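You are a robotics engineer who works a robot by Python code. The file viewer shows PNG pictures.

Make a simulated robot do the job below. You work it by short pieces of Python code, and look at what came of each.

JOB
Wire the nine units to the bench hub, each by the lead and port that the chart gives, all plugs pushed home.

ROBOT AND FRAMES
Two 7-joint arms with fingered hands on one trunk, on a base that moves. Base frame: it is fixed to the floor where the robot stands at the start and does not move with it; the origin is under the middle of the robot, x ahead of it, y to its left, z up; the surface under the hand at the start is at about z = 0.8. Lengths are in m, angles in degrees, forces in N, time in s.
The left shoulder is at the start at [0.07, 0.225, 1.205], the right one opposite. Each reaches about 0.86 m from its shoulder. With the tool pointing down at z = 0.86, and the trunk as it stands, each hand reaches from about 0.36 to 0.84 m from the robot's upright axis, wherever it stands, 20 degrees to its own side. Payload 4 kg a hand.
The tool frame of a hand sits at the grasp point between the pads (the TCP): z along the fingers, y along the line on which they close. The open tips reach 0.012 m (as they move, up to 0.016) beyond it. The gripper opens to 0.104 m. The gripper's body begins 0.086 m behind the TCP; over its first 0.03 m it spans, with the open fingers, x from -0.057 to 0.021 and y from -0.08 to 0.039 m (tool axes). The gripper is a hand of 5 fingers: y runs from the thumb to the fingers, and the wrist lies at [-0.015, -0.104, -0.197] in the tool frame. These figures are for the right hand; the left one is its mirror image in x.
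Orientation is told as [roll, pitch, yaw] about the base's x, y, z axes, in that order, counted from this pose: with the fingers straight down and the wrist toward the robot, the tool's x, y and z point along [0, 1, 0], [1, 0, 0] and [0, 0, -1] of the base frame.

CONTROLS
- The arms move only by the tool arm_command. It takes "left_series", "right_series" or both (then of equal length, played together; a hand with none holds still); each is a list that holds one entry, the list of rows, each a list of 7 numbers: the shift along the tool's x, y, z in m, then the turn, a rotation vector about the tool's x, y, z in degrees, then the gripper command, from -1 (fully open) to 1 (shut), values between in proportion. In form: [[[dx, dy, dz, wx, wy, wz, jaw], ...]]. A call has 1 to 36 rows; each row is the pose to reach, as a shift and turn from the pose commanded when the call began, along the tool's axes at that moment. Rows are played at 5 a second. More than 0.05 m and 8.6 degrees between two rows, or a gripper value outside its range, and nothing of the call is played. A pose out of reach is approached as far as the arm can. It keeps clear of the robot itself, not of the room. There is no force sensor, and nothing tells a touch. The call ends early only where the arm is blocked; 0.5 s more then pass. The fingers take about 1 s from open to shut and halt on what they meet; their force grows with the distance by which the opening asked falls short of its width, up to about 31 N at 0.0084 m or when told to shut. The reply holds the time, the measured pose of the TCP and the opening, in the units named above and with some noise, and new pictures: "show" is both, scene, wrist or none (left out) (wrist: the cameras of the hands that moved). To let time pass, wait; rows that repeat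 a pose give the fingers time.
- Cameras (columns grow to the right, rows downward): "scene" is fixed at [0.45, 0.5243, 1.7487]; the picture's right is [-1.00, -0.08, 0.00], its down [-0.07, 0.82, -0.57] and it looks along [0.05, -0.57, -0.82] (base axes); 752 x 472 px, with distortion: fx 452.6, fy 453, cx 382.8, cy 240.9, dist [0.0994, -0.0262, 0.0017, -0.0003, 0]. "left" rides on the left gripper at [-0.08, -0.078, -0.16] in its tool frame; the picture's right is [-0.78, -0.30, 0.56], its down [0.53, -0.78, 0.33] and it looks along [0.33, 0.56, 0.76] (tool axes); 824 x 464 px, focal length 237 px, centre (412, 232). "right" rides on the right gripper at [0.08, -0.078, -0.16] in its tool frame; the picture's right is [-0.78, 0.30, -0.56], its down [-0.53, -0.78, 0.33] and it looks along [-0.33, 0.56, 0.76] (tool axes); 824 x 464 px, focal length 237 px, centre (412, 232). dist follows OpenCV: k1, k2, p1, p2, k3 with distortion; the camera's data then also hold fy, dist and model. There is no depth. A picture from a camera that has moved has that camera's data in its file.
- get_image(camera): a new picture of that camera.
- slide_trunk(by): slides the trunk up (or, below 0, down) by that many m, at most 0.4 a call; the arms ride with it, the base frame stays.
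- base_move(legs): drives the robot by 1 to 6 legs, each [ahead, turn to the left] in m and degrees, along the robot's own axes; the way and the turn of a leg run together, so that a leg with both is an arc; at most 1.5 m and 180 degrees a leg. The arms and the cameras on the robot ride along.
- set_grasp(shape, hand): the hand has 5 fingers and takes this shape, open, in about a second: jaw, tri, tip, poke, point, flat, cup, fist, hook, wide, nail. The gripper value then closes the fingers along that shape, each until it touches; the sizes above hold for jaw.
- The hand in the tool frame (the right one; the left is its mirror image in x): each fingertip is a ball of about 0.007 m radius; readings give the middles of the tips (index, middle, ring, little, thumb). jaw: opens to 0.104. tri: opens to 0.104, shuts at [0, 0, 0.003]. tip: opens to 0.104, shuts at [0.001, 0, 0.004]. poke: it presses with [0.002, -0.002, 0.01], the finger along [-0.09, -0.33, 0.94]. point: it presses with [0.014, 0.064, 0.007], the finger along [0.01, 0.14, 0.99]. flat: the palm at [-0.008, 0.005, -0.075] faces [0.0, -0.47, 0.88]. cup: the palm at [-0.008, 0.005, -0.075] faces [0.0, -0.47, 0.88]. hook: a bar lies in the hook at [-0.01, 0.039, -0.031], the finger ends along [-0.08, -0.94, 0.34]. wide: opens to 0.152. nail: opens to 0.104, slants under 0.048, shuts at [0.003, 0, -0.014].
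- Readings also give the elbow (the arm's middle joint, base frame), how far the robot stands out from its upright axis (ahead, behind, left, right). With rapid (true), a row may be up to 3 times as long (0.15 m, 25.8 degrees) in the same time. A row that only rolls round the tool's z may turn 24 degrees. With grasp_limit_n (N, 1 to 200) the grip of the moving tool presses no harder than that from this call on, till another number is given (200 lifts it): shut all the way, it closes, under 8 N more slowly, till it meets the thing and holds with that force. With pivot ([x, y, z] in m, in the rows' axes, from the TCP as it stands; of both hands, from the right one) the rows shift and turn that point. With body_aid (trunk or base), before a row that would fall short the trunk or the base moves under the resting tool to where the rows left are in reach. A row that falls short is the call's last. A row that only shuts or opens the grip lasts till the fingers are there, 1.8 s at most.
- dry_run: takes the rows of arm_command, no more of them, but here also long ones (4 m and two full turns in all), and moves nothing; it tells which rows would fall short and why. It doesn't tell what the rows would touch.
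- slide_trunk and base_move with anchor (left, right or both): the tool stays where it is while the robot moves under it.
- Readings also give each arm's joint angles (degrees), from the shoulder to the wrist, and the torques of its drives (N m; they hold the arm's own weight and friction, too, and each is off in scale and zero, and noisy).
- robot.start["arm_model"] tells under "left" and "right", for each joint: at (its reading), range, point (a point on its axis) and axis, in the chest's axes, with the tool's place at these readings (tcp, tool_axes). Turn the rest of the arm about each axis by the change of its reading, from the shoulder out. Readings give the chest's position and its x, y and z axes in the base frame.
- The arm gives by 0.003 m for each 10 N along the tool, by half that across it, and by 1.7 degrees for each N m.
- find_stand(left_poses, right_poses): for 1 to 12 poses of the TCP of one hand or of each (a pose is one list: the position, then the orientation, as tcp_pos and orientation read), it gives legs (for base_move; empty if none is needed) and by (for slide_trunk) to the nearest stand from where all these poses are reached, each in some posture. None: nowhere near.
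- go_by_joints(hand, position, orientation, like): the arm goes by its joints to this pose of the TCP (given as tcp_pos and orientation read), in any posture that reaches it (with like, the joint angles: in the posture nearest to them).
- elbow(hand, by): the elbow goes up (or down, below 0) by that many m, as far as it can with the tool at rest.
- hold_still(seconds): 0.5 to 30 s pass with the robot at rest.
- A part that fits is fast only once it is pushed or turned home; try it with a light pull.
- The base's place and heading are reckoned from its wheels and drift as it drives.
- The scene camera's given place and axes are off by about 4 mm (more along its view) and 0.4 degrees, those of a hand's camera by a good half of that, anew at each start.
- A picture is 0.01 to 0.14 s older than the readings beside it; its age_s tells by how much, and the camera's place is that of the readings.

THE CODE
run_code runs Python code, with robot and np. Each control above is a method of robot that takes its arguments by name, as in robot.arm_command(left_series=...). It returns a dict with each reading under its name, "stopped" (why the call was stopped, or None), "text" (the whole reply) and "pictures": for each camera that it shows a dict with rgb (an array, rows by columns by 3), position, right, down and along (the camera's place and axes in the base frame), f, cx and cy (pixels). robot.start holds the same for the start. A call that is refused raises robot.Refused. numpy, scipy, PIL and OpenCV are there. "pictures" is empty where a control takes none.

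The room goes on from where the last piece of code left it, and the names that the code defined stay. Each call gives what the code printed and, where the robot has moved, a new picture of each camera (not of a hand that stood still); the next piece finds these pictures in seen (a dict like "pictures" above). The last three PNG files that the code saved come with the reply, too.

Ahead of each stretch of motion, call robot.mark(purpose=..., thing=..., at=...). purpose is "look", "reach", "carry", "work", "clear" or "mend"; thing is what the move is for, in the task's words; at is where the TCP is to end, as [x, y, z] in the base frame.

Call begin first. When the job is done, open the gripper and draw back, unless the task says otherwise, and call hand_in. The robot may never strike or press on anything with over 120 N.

Request:
begin()

```text
The code runs in /workdir/runs/start0.
clock: 0.0
left_tcp_pos: [0.4686, 0.1138, 1.097]
left_orientation: [0.1, 0.0, 0.0]
left_opening: 0.1035
left_shape: jaw
left_fingertips: [[-0.0059, 0.0575, 0.003], [0.0112, 0.0598, 0.0049], [0.0282, 0.0599, 0.0001], [0.0432, 0.057, -0.0184], [0.0002, -0.0587, 0.0026]]
left_joint angles: [72.2, 32.8, -51.3, 127.0, 53.3, -115.2, 69.9]
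left_joint torques: [15.25, 2.05, 7.62, 1.91, -0.84, 0.45, -0.12]
left_elbow: [0.3476, 0.3861, 1.1319]
right_tcp_pos: [0.4374, -0.357, 1.1101]
right_orientation: [0.0, -0.1, 0.2]
right_opening: 0.1037
right_shape: jaw
right_fingertips: [[0.0057, 0.058, 0.0037], [-0.0113, 0.0583, 0.0045], [-0.0281, 0.0592, -0.0001], [-0.0429, 0.0565, -0.0197], [0.0006, -0.059, 0.0018]]
right_joint angles: [10.5, 109.9, -0.1, 127.8, -92.2, 57.2, -136.9]
right_joint torques: [6.23, 11.65, 9.54, -2.01, -0.59, -0.54, -0.01]
right_elbow: [0.0709, -0.535, 1.3199]
trunk travel left (down, up): [-0.7, 0.24]
robot x, y, heading: [-0.0018, -0.0005, 0.1]
stands out: [0.544, 0.27, 0.467, 0.614]
chest position: [0.0017, -0.0001, 1.2056]
chest axes: [[1.0, 0.0, -0.0002], [0.0, 1.0, 0.0001], [0.0002, -0.0001, 1.0]]
at 0 s; pictures: scene, right, left
```

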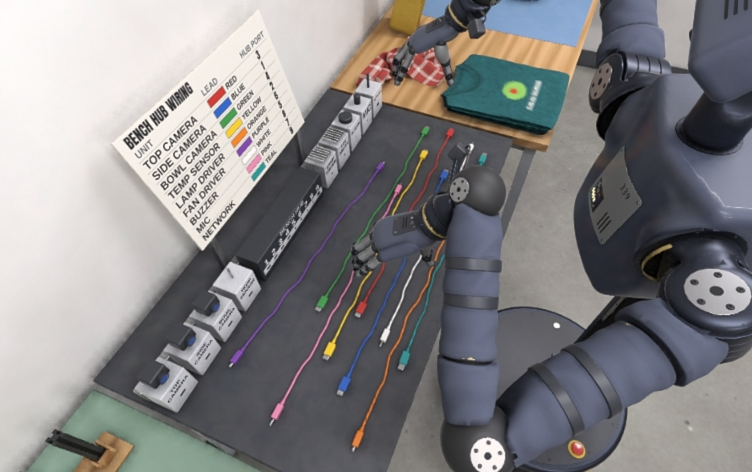

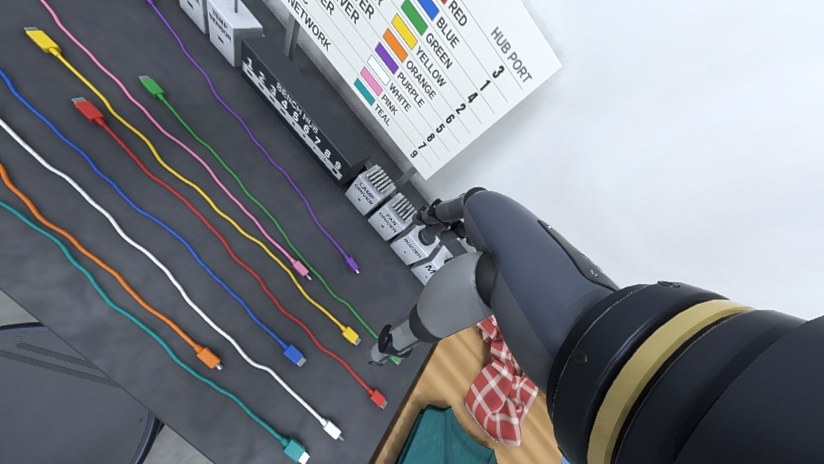

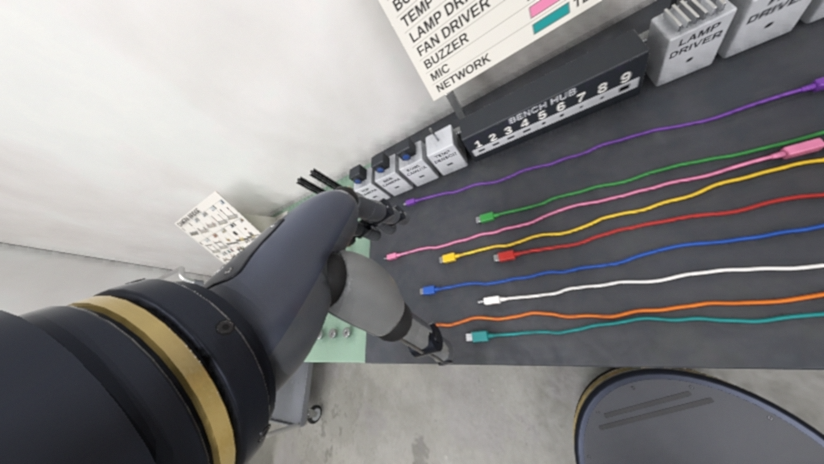

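```python
from PIL import Image
import numpy as np, cv2, json
print(robot.start.keys())
for k,v in robot.start['pictures'].items():
    print(k, {a:(b if a!='rgb' else b.shape) for a,b in v.items()})
print(json.dumps(robot.start['arm_model'], default=lambda o: np.array(o).tolist()))
print([m for m in dir(robot) if not m.startswith('_')])
def save(img,name,box=None,s=3):
    im=Image.fromarray(img)
    if box: im=im.crop(box)
    im=im.resize((int(im.width*s),int(im.height*s)),Image.LANCZOS)
    im.save(name)
P0=robot.start['pictures']
save(P0['scene']['rgb'],'a.png',(90,0,520,472),3)
save(P0['right']['rgb'],'b.png',(0,0,570,464),2.5)
save(P0['left']['rgb'],'c.png',(330,0,824,380),3)
```

```text
dict_keys(['stopped', 'text', 'clock', 'left_tcp_pos', 'left_orientation', 'left_opening', 'left_shape', 'left_fingertips', 'left_joint angles', 'left_joint torques', 'left_elbow', 'right_tcp_pos', 'right_orientation', 'right_opening', 'right_shape', 'right_fingertips', 'right_joint angles', 'right_joint torques', 'right_elbow', 'trunk travel left (down, up)', 'robot x, y, heading', 'stands out', 'chest position', 'chest axes', 'pictures', 'arm_model'])
scene {'position': array([0.45  , 0.5243, 1.7487]), 'right': array([-0.9967, -0.0806,  0.    ]), 'down': array([-0.066 ,  0.8168, -0.5731]), 'along': array([ 0.0462, -0.5713, -0.8195]), 'f': 452.6, 'cx': 382.8, 'cy': 240.9, 'fy': 453.0, 'dist': array([ 0.0994, -0.0262,  0.0017, -0.0003,  0.    ]), 'model': 'radial', 'age_s': 0.08, 'rgb': (472, 752, 3)}
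right {'position': array([ 0.3606, -0.2769,  1.268 ]), 'right': array([ 0.2967, -0.7758,  0.5569]), 'down': array([-0.776 , -0.5358, -0.3328]), 'along': array([ 0.5566, -0.3334, -0.761 ]), 'f': 237.0, 'cx': 412.0, 'cy': 232.0, 'age_s': 0.034, 'rgb': (464, 824, 3)}
left {'position': array([0.3903, 0.0335, 1.257 ]), 'right': array([-0.2954, -0.7759, -0.5575]), 'down': array([-0.777 ,  0.5346, -0.3323]), 'along': array([ 0.5558,  0.335 , -0.7608]), 'f': 237.0, 'cx': 412.0, 'cy': 232.0, 'age_s': 0.046, 'rgb': (464, 824, 3)}
{"left": {"at": [72.16, 32.76, -51.3, 126.96, 53.34, -115.17, 69.85], "range": [[-66.0, 170.0], [-23.0, 147.0], [-147.0, 147.0], [2.0, 144.0], [-164.0, 164.0], [-115.0, 115.0], [-172.0, 172.0]], "point": [[0.0698, 0.1551, 0.0001], [0.0698, 0.2251, 0.0001], [0.1491, 0.2787, -0.0254], [0.3459, 0.3905, -0.0756], [0.3651, 0.307, -0.0218], [0.3636, 0.1279, 0.0893], [0.3967, 0.1279, 0.0454]], "axis": [[0.0, -1.0, 0.0001], [0.3062, 0.0001, 0.952], [-0.8006, -0.5411, 0.2576], [0.0831, -0.5259, -0.8465], [0.007, 0.8497, -0.5272], [-0.7497, -0.3444, -0.565], [-0.6019, 0.0, 0.7986]], "slides": [false, false, false, false, false, false, false], "tcp": [0.4681, 0.1129, -0.1079], "tool_axes": [[0.0, 1.0, 0.0], [1.0, 0.0, 0.0001], [0.0001, 0.0, -1.0]]}, "right": {"at": [10.48, 109.89, -0.12, 127.77, -92.23, 57.23, -136.94], "range": [[-66.0, 170.0], [-23.0, 147.0], [-147.0, 147.0], [2.0, 144.0], [-164.0, 164.0], [-115.0, 115.0], [-172.0, 172.0]], "point": [[0.0698, -0.1549, 0.0001], [0.0698, -0.2249, 0.0001], [0.0637, -0.318, 0.0332], [0.0691, -0.5352, 0.1141], [0.161, -0.493, 0.1154], [0.3329, -0.3717, 0.1022], [0.366, -0.3716, 0.0583]], "axis": [[0.0, -1.0, 0.0001], [-0.9833, 0.0, -0.182], [-0.0619, -0.9403, 0.3346], [-0.1691, 0.3402, 0.925], [0.8154, 0.5755, -0.0626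], [-0.5466, 0.7299, -0.4104], [0.6016, 0.0014, -0.7988]], "slides": [false, false, false, false, false, false, false], "tcp": [0.4373, -0.3564, -0.0951], "tool_axes": [[-0.0017, 1.0, 0.0005], [1.0, 0.0017, -0.0003], [-0.0003, 0.0005, -1.0]]}}
['Refused', 'start']
at 0 s; pictures: a.png, b.png, c.png
```

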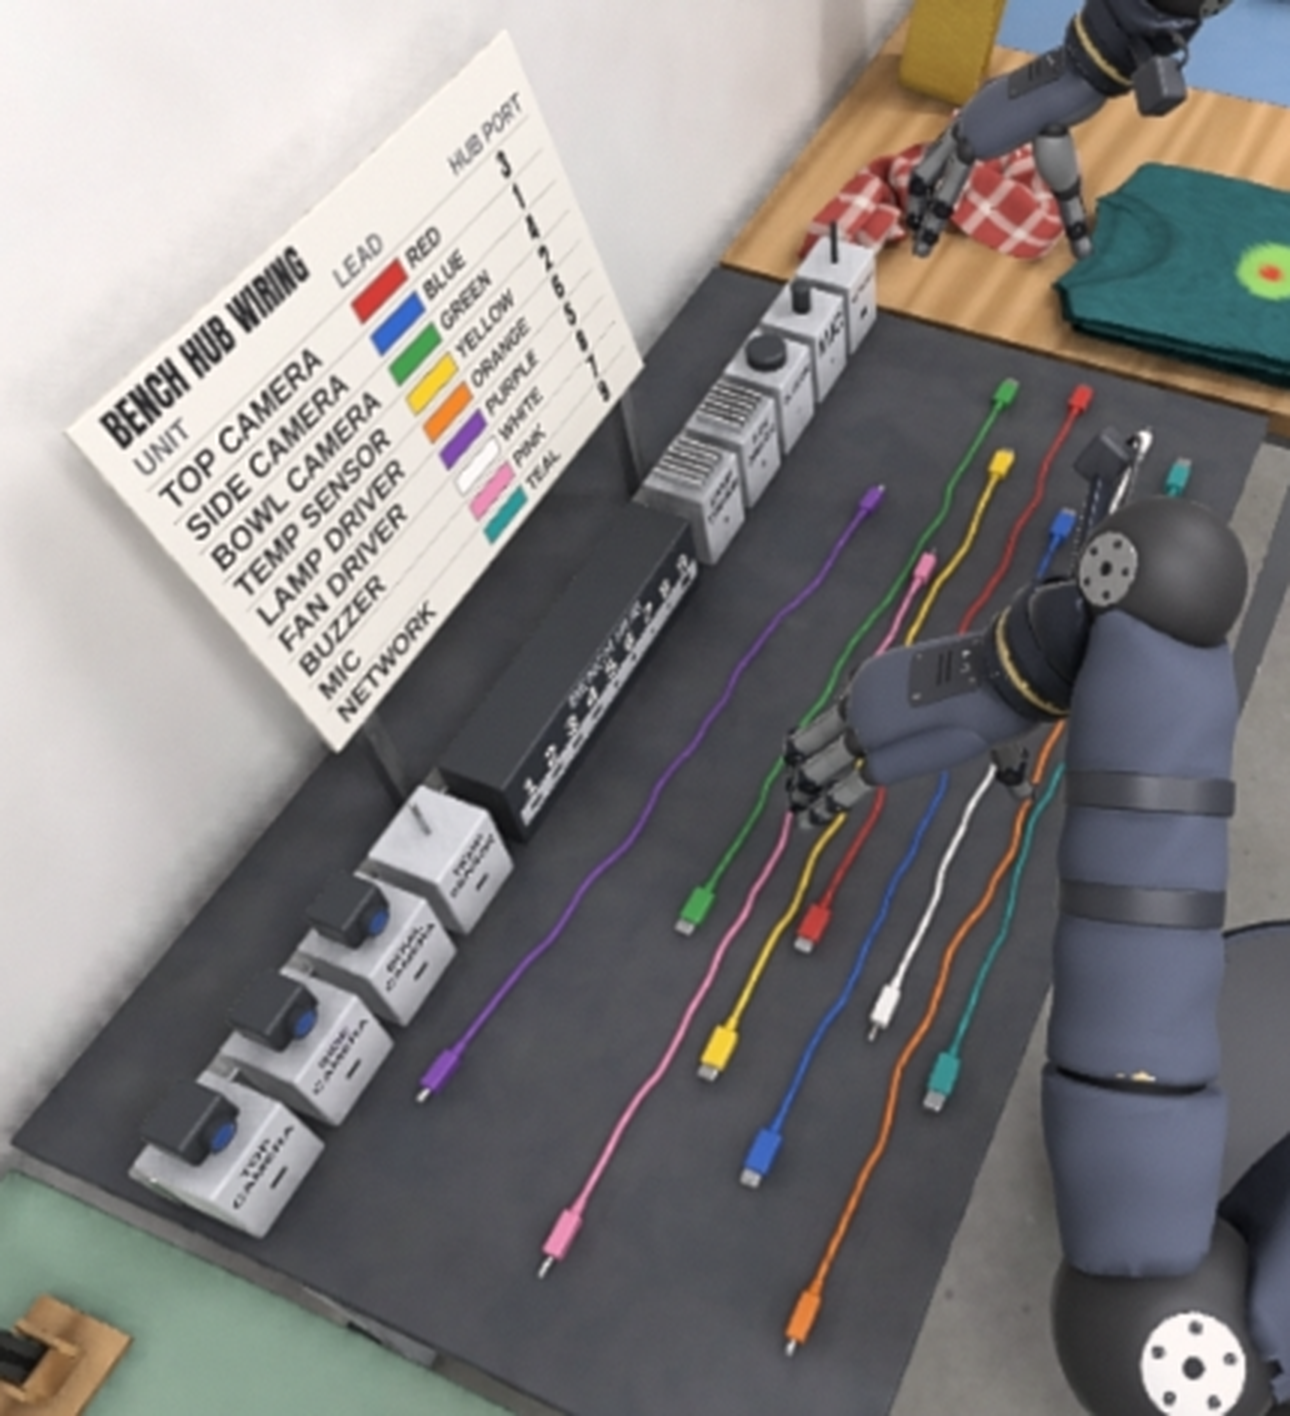

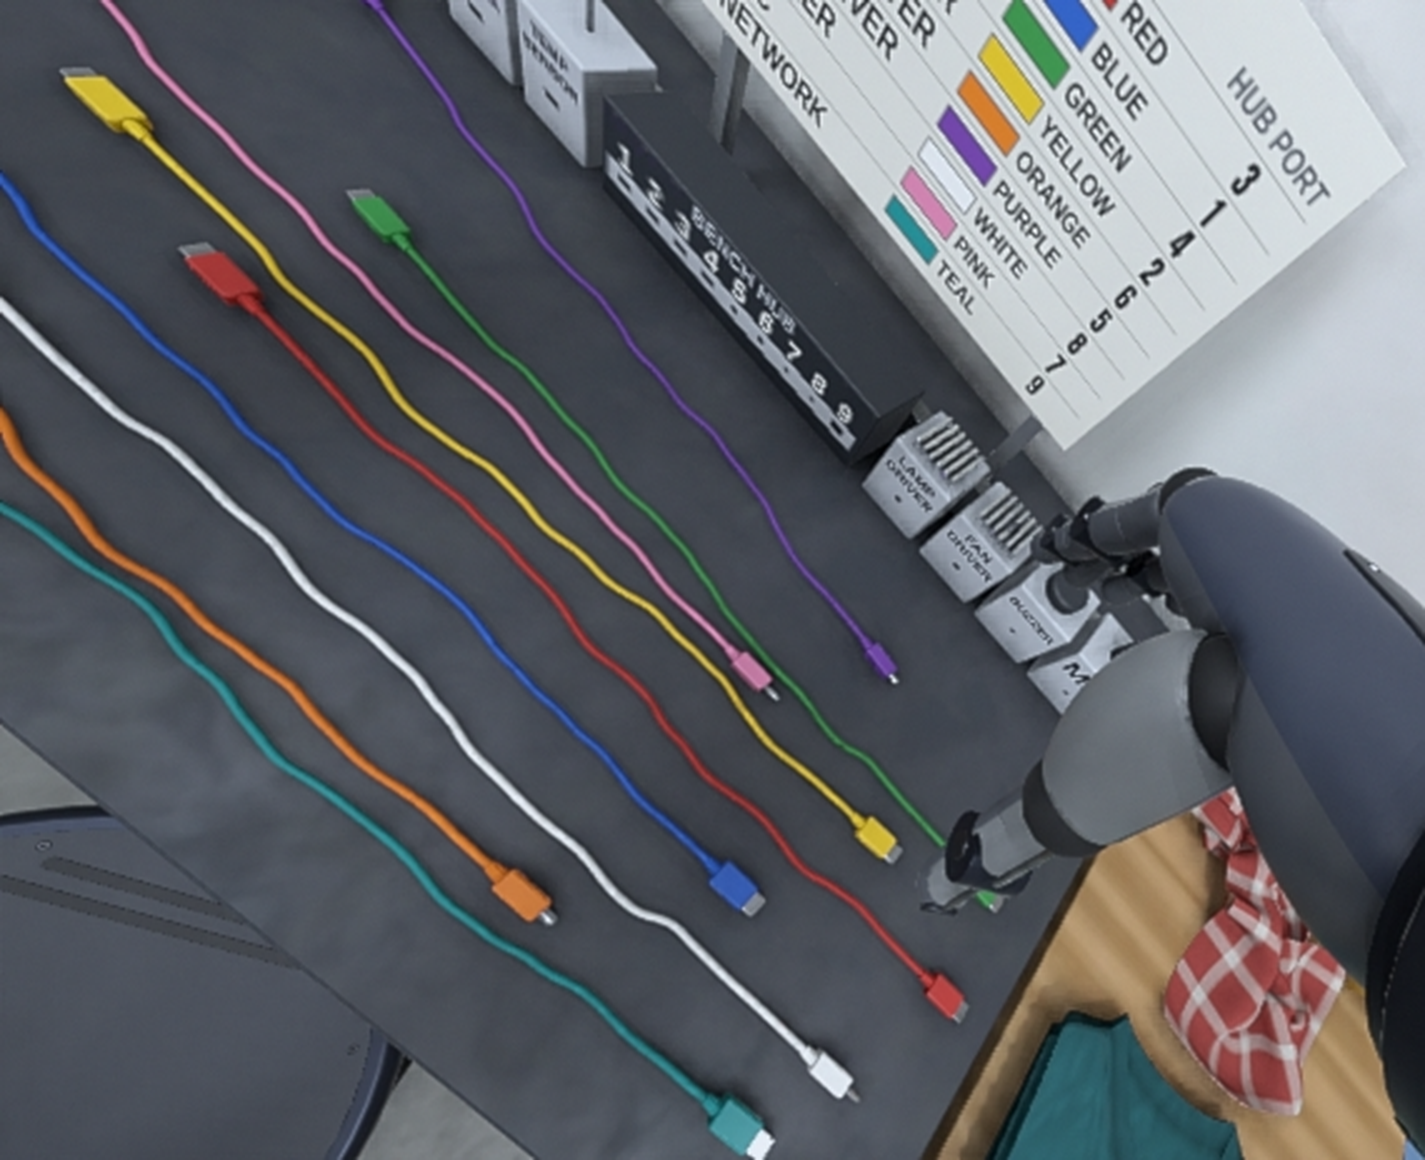

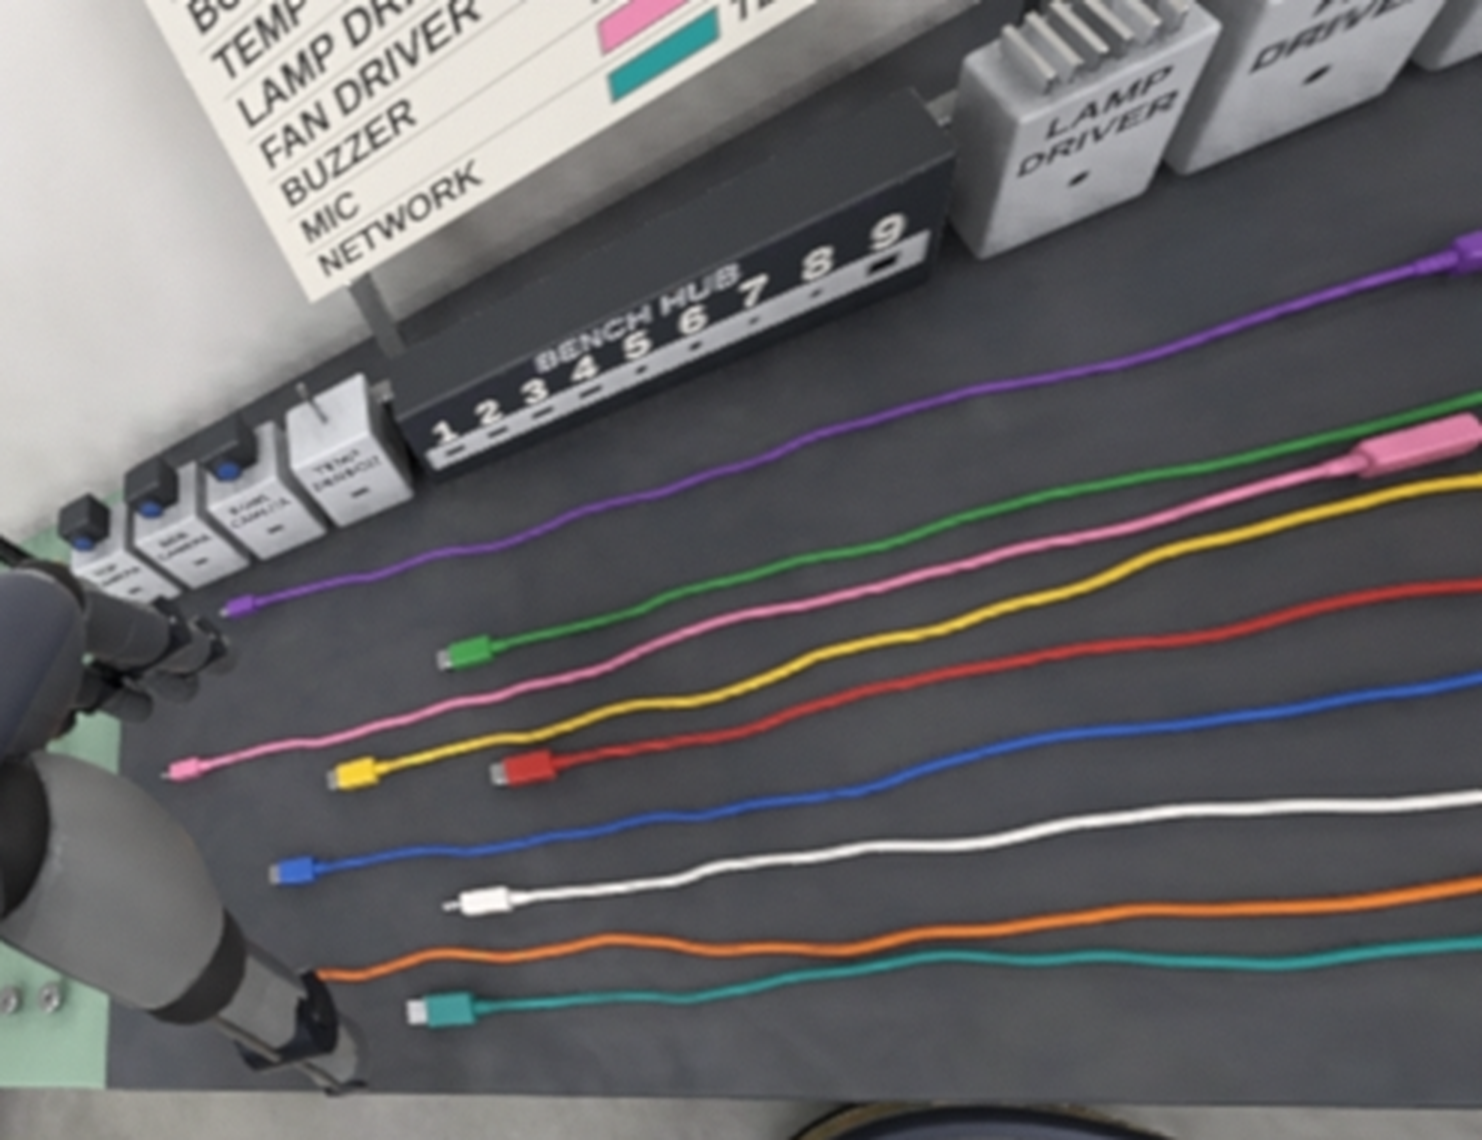

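```python
import time
from scipy.spatial.transform import Rotation as Rot
from scipy.optimize import least_squares
def avgimg(cam,n=8):
    ps=[]
    for i in range(n):
        r=robot.get_image(camera=cam)
        ps.append(r['pictures'][cam])
    p=dict(ps[-1])
    p['rgb']=np.clip(np.mean([q['rgb'].astype(float) for q in ps],0),0,255).round().astype(np.uint8)
    for k in ('position','right','down','along'):
        p[k]=np.mean([q[k] for q in ps],0)
    p['all']=ps
    return p
t=time.time()
r=robot.get_image(camera='left'); print(r.keys(), r['text'], time.time()-t)
S0=avgimg('scene'); L0=avgimg('left'); R0=avgimg('right')
print(time.time()-t)
for q in L0['all']: print(q['position'],q['along'],q['age_s'], np.abs(q['rgb'].astype(float)-L0['rgb']).mean())
save(S0['rgb'],'a.png',(130,230,440,472),5)
save(R0['rgb'],'b.png',(170,0,450,290),5)
save(L0['rgb'],'c.png',(440,0,824,200),4)
```

```text
dict_keys(['stopped', 'text', 'taken', 'pictures']) taken 1.4981911182403564
21.277819633483887
[0.3903 0.0335 1.257 ] [ 0.5558  0.335  -0.7608] 0.046 6.64334076135476
[0.3903 0.0335 1.257 ] [ 0.5558  0.335  -0.7608] 0.046 3.8555319579288025
[0.3903 0.0335 1.257 ] [ 0.5558  0.335  -0.7608] 0.046 4.595909531581297
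[0.3903 0.0335 1.257 ] [ 0.5558  0.335  -0.7608] 0.046 1.8989056745898896
[0.3903 0.0335 1.257 ] [ 0.5558  0.335  -0.7608] 0.046 0.6190026573485102
[0.3903 0.0335 1.257 ] [ 0.5558  0.335  -0.7608] 0.046 5.27633460272291
[0.3903 0.0335 1.257 ] [ 0.5558  0.335  -0.7608] 0.046 1.4656427854034149
[0.3903 0.0335 1.257 ] [ 0.5558  0.335  -0.7608] 0.046 0.9071601941747572
at 0 s; pictures: a.png, b.png, c.png
```

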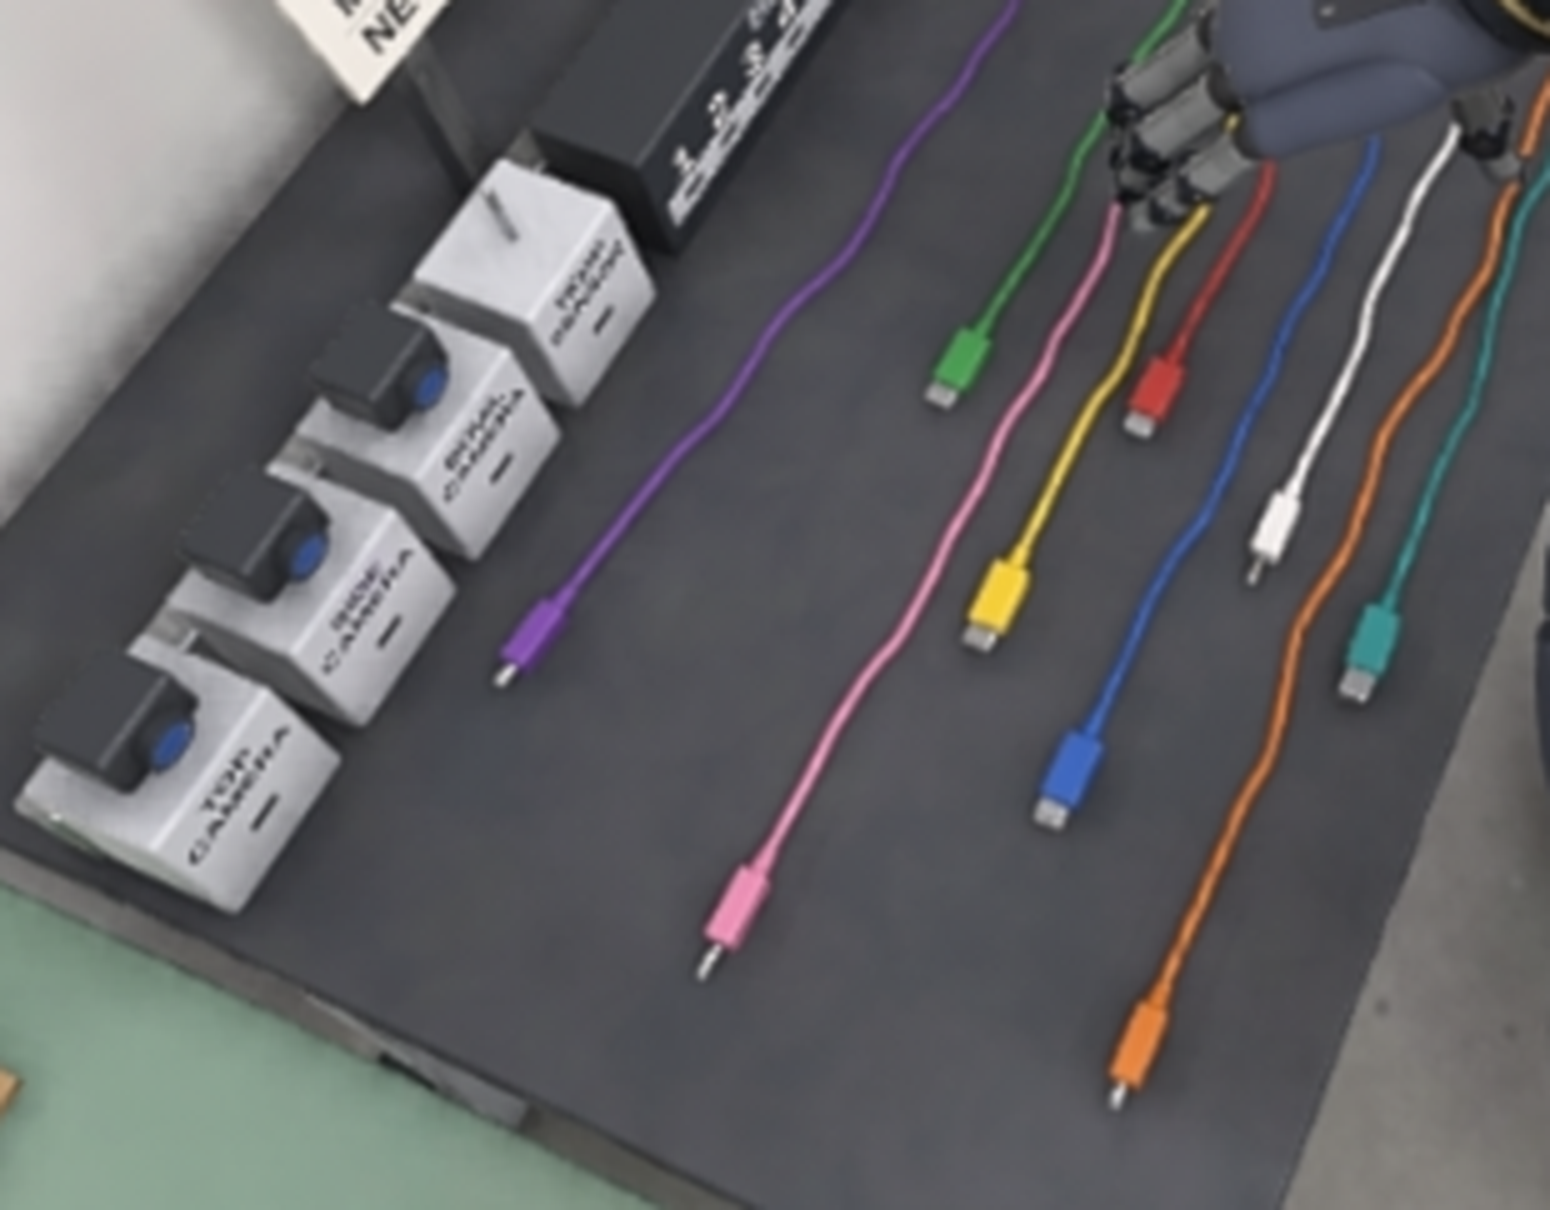

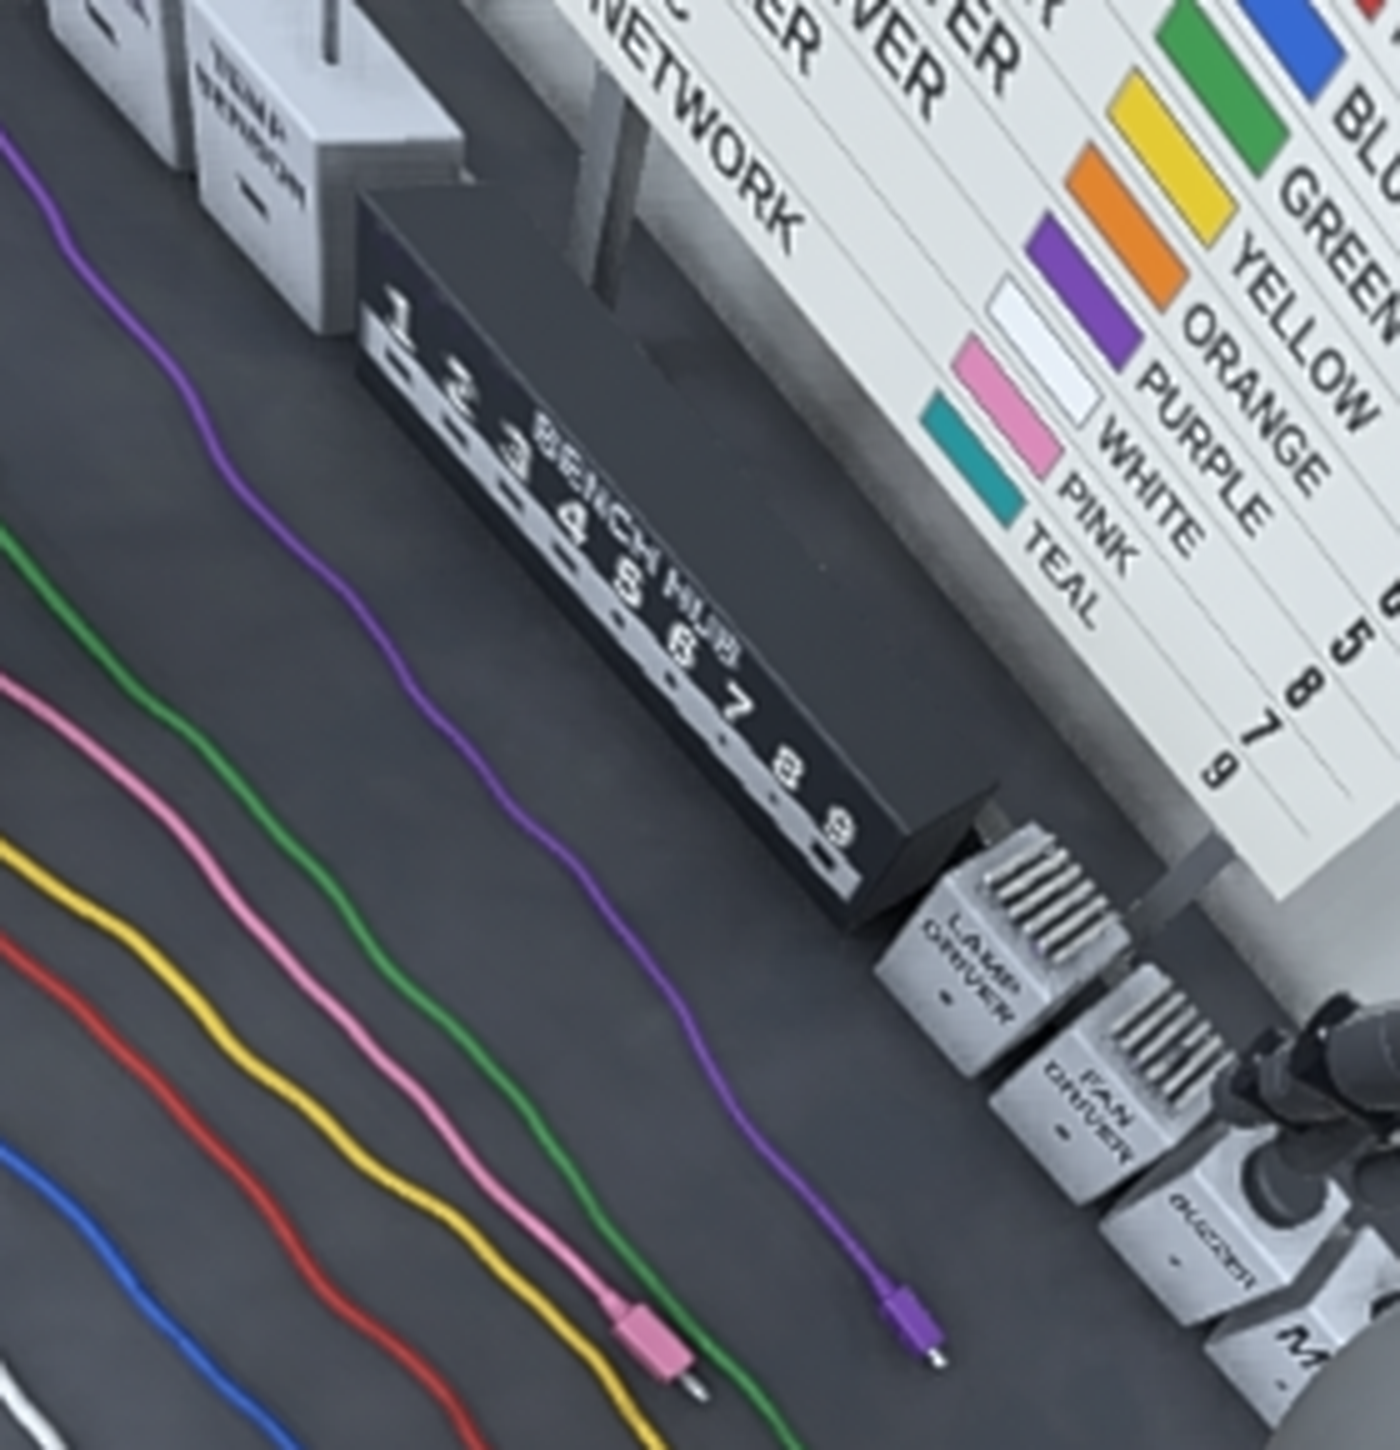

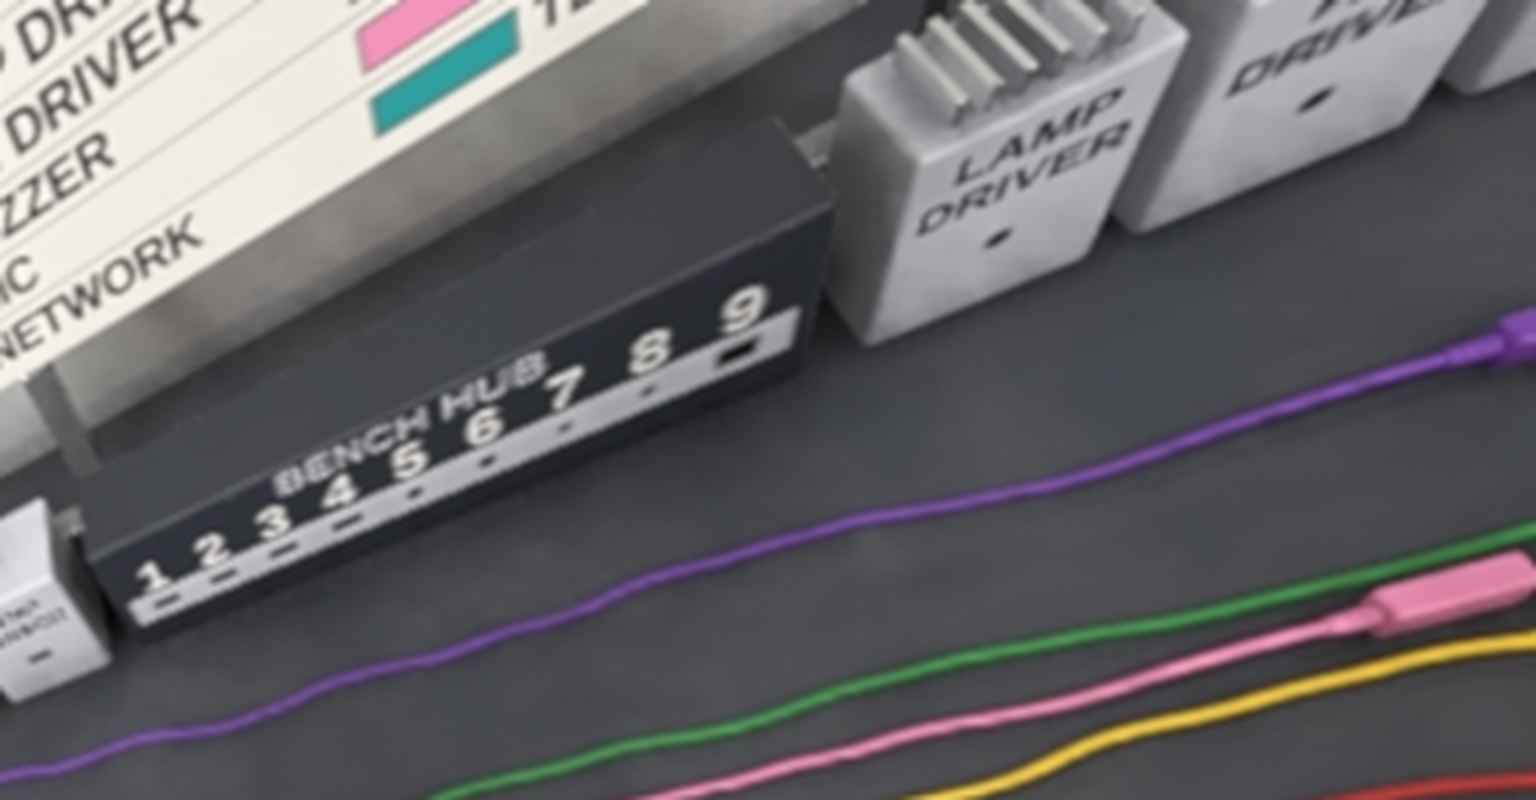

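```python
def camR(p): 
    M=np.array([p['right'],p['down'],p['along']],float).T
    u,s,vt=np.linalg.svd(M); return u@vt
def proj(p,X):
    X=np.atleast_2d(np.array(X,float)); c=(X-p['position'])@camR(p)
    x=c[:,0]/c[:,2]; y=c[:,1]/c[:,2]
    if 'dist' in p:
        k1,k2,p1,p2,k3=p['dist']; r2=x*x+y*y; g=1+k1*r2+k2*r2**2+k3*r2**3
        x,y=x*g+2*p1*x*y+p2*(r2+2*x*x), y*g+p1*(r2+2*y*y)+2*p2*x*y
    return np.stack([p['f']*x+p['cx'],p.get('fy',p['f'])*y+p['cy']],1)
def ray(p,uv):
    x=(uv[0]-p['cx'])/p['f']; y=(uv[1]-p['cy'])/p.get('fy',p['f'])
    if 'dist' in p:
        k1,k2,p1,p2,k3=p['dist']; x0,y0=x,y
        for i in range(20):
            r2=x*x+y*y; g=1+k1*r2+k2*r2**2+k3*r2**3
            x,y=(x0-2*p1*x*y-p2*(r2+2*x*x))/g,(y0-p1*(r2+2*y*y)-2*p2*x*y)/g
    d=camR(p)@np.array([x,y,1.]); return d/np.linalg.norm(d)
def onz(p,uv,z):
    d=ray(p,uv); return p['position']+d*(z-p['position'][2])/d[2]
def tri(obs):
    A=np.zeros((3,3));b=np.zeros(3)
    for p,uv in obs:
        d=ray(p,uv); M=np.eye(3)-np.outer(d,d); A+=M; b+=M@p['position']
    X=np.linalg.solve(A,b)
    return X,[np.round(proj(p,X)[0]-uv,1) for p,uv in obs]
def cv(o,s,d): return {k:np.array(o)+np.array(v)/s for k,v in d.items()}
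oR=cv((170,0),5,dict(p1=(398,378),p2=(452,436),p3=(507,495),p4=(562,556),p5=(617,618),p6=(670,679),p7=(721,739),p8=(773,798),p9=(824,857),TEMP=(255,200),BOWL=(103,27),LAMP=(946,997),FAN=(1062,1133),BUZZ=(1175,1261),MIC=(1281,1386),lampBL=(874,970),lampBR=(972,1080),tempBR=(322,335),chartBR=(1279,903)))
oL=cv((440,0),4,dict(p1=(167,601),p2=(224,577),p3=(284,552),p4=(347,524),p5=(415,493),p6=(488,461),p7=(566,427),p8=(649,391),p9=(736,353),LAMP=(998,238),FAN=(1316,100),TEMP=(40,656),lampBL=(868,346),lampBR=(1087,255),tempBR=(110,664)))
oL.update(cv((330,0),3,dict(BOWL=(276,528),SIDE=(201,561),TOP=(134,591),chartBL=(312,301),gL=(472,652),pkL=(186,769),yL=(357,773),rL=(530,768),bL=(296,870),wL=(485,901),tL=(450,1009),puL=(242,604),pkR=(1420,443))))
oS=cv((130,230),5,dict(TOP=(264,812),SIDE=(389,631),BOWL=(501,467),TEMP=(603,319),tempBR=(657,295),chartBL=(362,102),gL=(964,360),pkL=(738,907),yL=(999,595),rL=(1158,389),bL=(1072,770),wL=(1277,525),tL=(1373,640),puL=(535,637),oL=(1141,1046)))
oS.update(cv((90,0),3,dict(LAMP=(728,521),FAN=(766,462),BUZZ=(801,410),MIC=(833,361),NET=(864,313),chartBR=(645,366),puR=(873,502),pkR=(926,567),yR=(1001,463),gR=(1006,394),rR=(1080,399),bR=(1063,527),tR=(1178,476))))
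oR.update(cv((0,0),2.5,dict(gL=(378,216),yL=(106,100),rL=(222,274),puR=(881,660),pkR=(752,670),yR=(876,836),rR=(945,996),bR=(734,884),wR=(830,1073),tR=(737,1124),oR=(521,895))))
W={}
for k in sorted(set(oR)|set(oL)|set(oS)):
    obs=[(p,o[k]) for p,o in((S0,oS),(L0,oL),(R0,oR)) if k in o]
    if len(obs)>1:
        X,e=tri(obs); W[k]=X; print(k,np.round(X,4),e)
```

```text
BOWL [0.8153 0.1317 0.8392] [array([-2.2, -0.1]), array([ 2.6, -0.1]), array([-3.7, -2.9])]
BUZZ [ 0.6051 -0.4578  0.8547] [array([-0.6, -0.7]), array([-1. ,  0.6])]
FAN [ 0.6358 -0.3883  0.8438] [array([-2.4,  1.5]), array([14.3, -6.6]), array([-1.9, -0.5])]
LAMP [ 0.6615 -0.3164  0.8416] [array([-2.5,  0.7]), array([ 9.2, -3.6]), array([-2.3, -0.4])]
MIC [ 0.5806 -0.5261  0.8566] [array([-0.4, -0.5]), array([-0.7,  0.4])]
SIDE [0.8321 0.2079 0.8497] [array([-0.6, -0.7]), array([0. , 0.7])]
TEMP [0.7901 0.0592 0.84  ] [array([-2.2,  0. ]), array([ 2.8, -0.5]), array([-3.6, -2.2])]
TOP [0.8564 0.2808 0.8499] [array([-0.5, -0.6]), array([0. , 0.6])]
bL [0.5551 0.2362 0.8248] [array([-1.9, -1. ]), array([0.3, 2.1])]
bR [ 0.3572 -0.3573  0.821 ] [array([-2.6, -0.5]), array([-3.4,  4.7])]
chartBL [0.8738 0.0163 0.9409] [array([0. , 0.1]), array([ 0. , -0.1])]
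chartBR [ 0.7326 -0.4082  0.9381] [array([-0.1, -0.3]), array([-0.3,  0.1])]
gL [0.6314 0.0556 0.8165] [array([-2.5, -0.1]), array([2.9, 0.2]), array([-4.4, -1.5])]
lampBL [ 0.6881 -0.292   0.7932] [array([0., 0.]), array([ 0., -0.])]
lampBR [ 0.6694 -0.3564  0.7896] [array([-0.1, -0.1]), array([-0.1,  0.1])]
p1 [ 0.7841 -0.0082  0.8201] [array([0.6, 1. ]), array([ 0.7, -1.1])]
p2 [ 0.7719 -0.0379  0.8233] [array([0.4, 0.6]), array([ 0.4, -0.6])]
p3 [ 0.7611 -0.0673  0.8247] [array([0.1, 0.2]), array([ 0.1, -0.2])]
p4 [ 0.7515 -0.0969  0.825 ] [array([0.1, 0.1]), array([ 0.1, -0.1])]
p5 [ 0.7419 -0.1271  0.825 ] [array([0.1, 0.1]), array([ 0.1, -0.1])]
p6 [ 0.7319 -0.1572  0.8249] [array([0.1, 0.1]), array([ 0.1, -0.1])]
p7 [ 0.7215 -0.187   0.825 ] [array([0.1, 0.2]), array([ 0.1, -0.1])]
p8 [ 0.7122 -0.2171  0.824 ] [array([0.1, 0.1]), array([ 0.1, -0.1])]
p9 [ 0.7039 -0.2476  0.8216] [array([0.1, 0.2]), array([ 0.1, -0.1])]
pkL [0.6762 0.2973 0.825 ] [array([-1.4, -1. ]), array([0.1, 1.4])]
pkR [ 0.4823 -0.2945  0.8183] [array([-3.4,  1.2]), array([15.4, -2.8]), array([-3.2,  0.9])]
puL [0.783  0.1975 0.8265] [array([-1. , -1.2]), array([0. , 1.3])]
puR [ 0.5318 -0.3731  0.8257] [array([-1.5, -1.1]), array([-2.2,  1.7])]
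rL [0.5426 0.0633 0.8158] [array([-3.,  0.]), array([3.3, 0.4]), array([-6.5, -1.1])]
rR [ 0.3419 -0.5186  0.8316] [array([-2.1, -0.4]), array([-2.,  4.])]
tL [0.4373 0.1745 0.827 ] [array([-2.3, -0.7]), array([0.9, 3.2])]
tR [ 0.252  -0.4233  0.8252] [array([-3.1,  0.3]), array([-3.2,  8.3])]
tempBR [0.7807 0.0294 0.8097] [array([-2.5, -0. ]), array([ 3. , -0.9]), array([-4. , -1.5])]
wL [0.4808 0.128  0.8301] [array([-2. , -0.9]), array([0.7, 2.8])]
yL [0.5989 0.1644 0.8156] [array([-2.7, -0.1]), array([2.6, 0.4]), array([-6.7, -2.6])]
yR [ 0.4152 -0.4262  0.8315] [array([-1.8, -0.7]), array([-2.2,  2.7])]
at 0 s; pictures: none, as the robot has not moved
```

```python
def adj(p,d):
    q=dict(p); R=camR(p)@Rot.from_rotvec(np.radians(d[3:6])).as_matrix()
    q['position']=p['position']+camR(p)@(np.array(d[:3])*1e-3)
    q['right'],q['down'],q['along']=R.T
    if len(d)>6:
        q['f']=p['f']*(1+d[6]/100)
        if 'fy' in p: q['fy']=p['fy']*(1+d[6]/100)
    return q
keys=list(W)
def res(x,fs):
    cams=[adj(S0,x[0:7]),adj(L0,x[7:14]),adj(R0,x[14:21])]
    X=x[21:].reshape(-1,3); r=[]
    for i,k in enumerate(keys):
        for c,o in zip(cams,(oS,oL,oR)):
            if k in o: r+=list((proj(c,X[i])[0]-o[k])/0.4)
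    r+=list(x[0:7]/[4,4,10,.4,.4,.4,fs])+list(x[7:14]/[2.5,2.5,5,.25,.25,.25,fs])+list(x[14:21]/[2.5,2.5,5,.25,.25,.25,fs])
    return np.array(r)
for fs in (0.01,1):
    x0=np.r_[np.zeros(21),np.array([W[k] for k in keys]).ravel()]
    s=least_squares(res,x0,args=(fs,),x_scale='jac')
    print(s.cost,np.round(s.x[:21].reshape(3,7),2))
    X=s.x[21:].reshape(-1,3)
    cams=[adj(S0,s.x[0:7]),adj(L0,s.x[7:14]),adj(R0,s.x[14:21])]
    if fs<0.1:
      for i,k in enumerate(keys): print(k,np.round(X[i],4),[np.round(proj(c,X[i])[0]-o[k],1) for c,o in zip(cams,(oS,oL,oR)) if k in o])
```

```text
22.588579930366407 [[-0.69 -0.92  0.46 -0.38 -0.65  0.03 -0.  ]
 [-0.74 -0.54  0.47 -0.05  0.46 -0.03  0.  ]
 [-0.65  1.02 -0.1   0.13 -0.06  0.06 -0.  ]]
BOWL [0.8255 0.136  0.8305] [array([0.1, 0.1]), array([0.1, 0.1]), array([ 0.2, -0.2])]
BUZZ [ 0.6216 -0.4689  0.8303] [array([-0., -0.]), array([-0.,  0.])]
FAN [ 0.6467 -0.395   0.8298] [array([-0.2,  0.5]), array([0.2, 0. ]), array([ 0.1, -0.2])]
LAMP [ 0.6717 -0.3209  0.8298] [array([-0.2, -0.4]), array([0. , 0.2]), array([-0.1,  0. ])]
MIC [ 0.598  -0.5443  0.827 ] [array([0.1, 0.1]), array([ 0.1, -0.1])]
SIDE [0.8499 0.2106 0.8317] [array([0., 0.]), array([-0., -0.])]
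TEMP [0.8004 0.0624 0.831 ] [array([0. , 0.1]), array([ 0.1, -0.1]), array([-0., -0.])]
TOP [0.874  0.2852 0.8328] [array([0.1, 0.1]), array([-0. , -0.3])]
bL [0.5641 0.2395 0.8081] [array([-0.1, -0.1]), array([0. , 0.1])]
bR [ 0.3641 -0.3606  0.8034] [array([-0.2, -0. ]), array([-0. ,  0.1])]
chartBL [0.8942 0.0132 0.9248] [array([-0. , -0.1]), array([-0. ,  0.1])]
chartBR [ 0.7502 -0.4137  0.9227] [array([-0. , -0.1]), array([-0.,  0.])]
gL [0.6384 0.0586 0.8081] [array([ 0.4, -0.1]), array([-0.5,  0.1]), array([0.2, 0. ])]
lampBL [ 0.6822 -0.2905  0.8005] [array([-0. , -0.1]), array([-0.1,  0.1])]
lampBR [ 0.6634 -0.3538  0.7977] [array([-0.1, -0.1]), array([-0.1,  0.2])]
p1 [ 0.7772 -0.0106  0.8259] [array([0.5, 0.7]), array([ 0.5, -0.6])]
p2 [ 0.7653 -0.0398  0.8291] [array([0.2, 0.3]), array([ 0.2, -0.3])]
p3 [ 0.7549 -0.0687  0.8305] [array([-0., -0.]), array([-0.,  0.])]
p4 [ 0.7455 -0.098   0.8307] [array([-0.1, -0.1]), array([-0.1,  0.1])]
p5 [ 0.7361 -0.1278  0.8307] [array([-0. , -0.1]), array([-0. ,  0.1])]
p6 [ 0.7262 -0.1575  0.8307] [array([-0., -0.]), array([-0. ,  0.1])]
p7 [ 0.7159 -0.187   0.8309] [array([0., 0.]), array([ 0., -0.])]
p8 [ 0.7067 -0.2168  0.83  ] [array([-0., -0.]), array([-0.,  0.])]
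p9 [ 0.6984 -0.2468  0.8278] [array([0., 0.]), array([ 0. , -0.1])]
pkL [0.6881 0.3021 0.8083] [array([-0., -0.]), array([0., 0.])]
pkR [ 0.4882 -0.2976  0.8073] [array([-0.2,  0.2]), array([-0. , -0.2]), array([-0.2,  0.2])]
puL [0.7997 0.2    0.807 ] [array([-0.3, -0.3]), array([0. , 0.5])]
puR [ 0.5444 -0.3787  0.8044] [array([-0.3, -0.2]), array([-0.2,  0.2])]
rL [0.5483 0.066  0.8077] [array([ 0.1, -0.1]), array([-0.3, -0.3]), array([-0.1,  0.3])]
rR [ 0.3476 -0.5344  0.8028] [array([0.5, 0.1]), array([ 0.1, -0.2])]
tL [0.4434 0.1762 0.8106] [array([0.1, 0. ]), array([-0. , -0.1])]
tR [ 0.2575 -0.4261  0.8111] [array([-0.1,  0. ]), array([-0. ,  0.1])]
tempBR [0.7914 0.032  0.7996] [array([-0.3, -0. ]), array([ 0.1, -0.6]), array([-0.6,  0.4])]
wL [0.4885 0.1284 0.8106] [array([0., 0.]), array([-0., -0.])]
yL [0.605  0.1686 0.8077] [array([0.3, 0.1]), array([-0.1, -0. ]), array([ 0.1, -0.1])]
yR [ 0.4238 -0.4351  0.8073] [array([0.2, 0.1]), array([ 0.1, -0.1])]
21.893857617980665 [[-1.22 -0.41  0.99 -0.34 -0.61  0.03 -0.03]
 [-0.57 -0.24 -2.1  -0.02  0.41 -0.03  0.56]
 [-0.62  0.71  1.33  0.11 -0.07  0.05 -0.56]]
at 0 s; pictures: none, as the robot has not moved
```

```python
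s=least_squares(res,x0,args=(0.01,),x_scale='jac')
dS,dL,dR=s.x[0:6].copy(),s.x[7:13].copy(),s.x[14:20].copy()
W={k:v for k,v in zip(keys,s.x[21:].reshape(-1,3))}
pts=np.array([W[k] for k in ['TOP','SIDE','BOWL','TEMP','p3','p4','p5','p6','p7','p8','LAMP','FAN','BUZZ','MIC']])
c=pts.mean(0); vv=np.linalg.svd((pts-c)[:,:2])[2][0]; vv*=np.sign(vv[1])
YAW=np.degrees(np.arctan2(-vv[0],vv[1])); print(YAW)
RB=Rot.from_euler('z',YAW,degrees=True).as_matrix()
def toB(X): return np.array(X)@RB
def frB(X): return np.array(X)@RB.T
for k in W: print(k,np.round(toB(W[k]),4))
Sa,La,Ra=adj(S0,dS),adj(L0,dL),adj(R0,dR)
def ortho(p,z,u0,u1,v0,v1,res=0.001,grid=0.05):
    us=np.arange(u1,u0,-res)-res/2; vs=np.arange(v1,v0,-res)-res/2
    V,U=np.meshgrid(vs,us); X=frB(np.stack([U.ravel(),V.ravel(),np.full(U.size,z)],1))
    uv=proj(p,X)-0.5
    im=cv2.remap(p['rgb'],uv[:,0].reshape(U.shape).astype(np.float32),uv[:,1].reshape(U.shape).astype(np.float32),cv2.INTER_CUBIC)
    if grid:
        for g in np.arange(np.ceil(u0/grid)*grid,u1,grid):
            y=int(round((u1-g)/res)); cv2.line(im,(0,y),(12,y),(255,255,0),1); cv2.putText(im,'%.2f'%g,(14,y+4),0,0.4,(255,255,0),1)
        for g in np.arange(np.ceil(v0/grid)*grid,v1,grid):
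            x=int(round((v1-g)/res)); cv2.line(im,(x,0),(x,12),(255,255,0),1); cv2.putText(im,'%.2f'%g,(x-14,24),0,0.4,(255,255,0),1)
    return im
Image.fromarray(ortho(Sa,0.80,0.0,1.0,-0.7,0.8)).save('a.png')
Image.fromarray(ortho(Ra,0.80,0.0,1.0,-0.7,0.8)).save('b.png')
Image.fromarray(ortho(La,0.80,0.0,1.0,-0.7,0.8)).save('c.png')
```

```text
-18.500002419173484
BOWL [0.7397 0.3909 0.8305]
BUZZ [ 0.7383 -0.2474  0.8303]
FAN [ 0.7386 -0.1694  0.8298]
LAMP [ 0.7388 -0.0912  0.8298]
MIC [ 0.7398 -0.3264  0.827 ]
SIDE [0.7392 0.4694 0.8317]
TEMP [0.7393 0.3132 0.831 ]
TOP [0.7383 0.5477 0.8328]
bL [0.459  0.4061 0.8081]
bR [ 0.4597 -0.2264  0.8034]
chartBL [0.8438 0.2962 0.9248]
chartBR [ 0.8427 -0.1543  0.9227]
gL [0.5868 0.2581 0.8081]
lampBL [ 0.7391 -0.059   0.8005]
lampBR [ 0.7414 -0.125   0.7977]
p1 [0.7404 0.2366 0.8259]
p2 [0.7384 0.2051 0.8291]
p3 [0.7377 0.1743 0.8305]
p4 [0.738  0.1436 0.8307]
p5 [0.7386 0.1123 0.8307]
p6 [0.7386 0.081  0.8307]
p7 [0.7382 0.0499 0.8309]
p8 [0.7389 0.0187 0.83  ]
p9 [ 0.7406 -0.0125  0.8278]
pkL [0.5567 0.5048 0.8083]
pkR [ 0.5574 -0.1273  0.8073]
puL [0.6949 0.4434 0.807 ]
puR [ 0.6365 -0.1864  0.8044]
rL [0.499  0.2366 0.8077]
rR [ 0.4992 -0.3965  0.8028]
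tL [0.3645 0.3078 0.8106]
tR [ 0.3794 -0.3223  0.8111]
tempBR [0.7404 0.2815 0.7996]
wL [0.4225 0.2768 0.8106]
yL [0.5202 0.3518 0.8077]
yR [ 0.54   -0.2782  0.8073]
at 0 s; pictures: a.png, b.png, c.png
```

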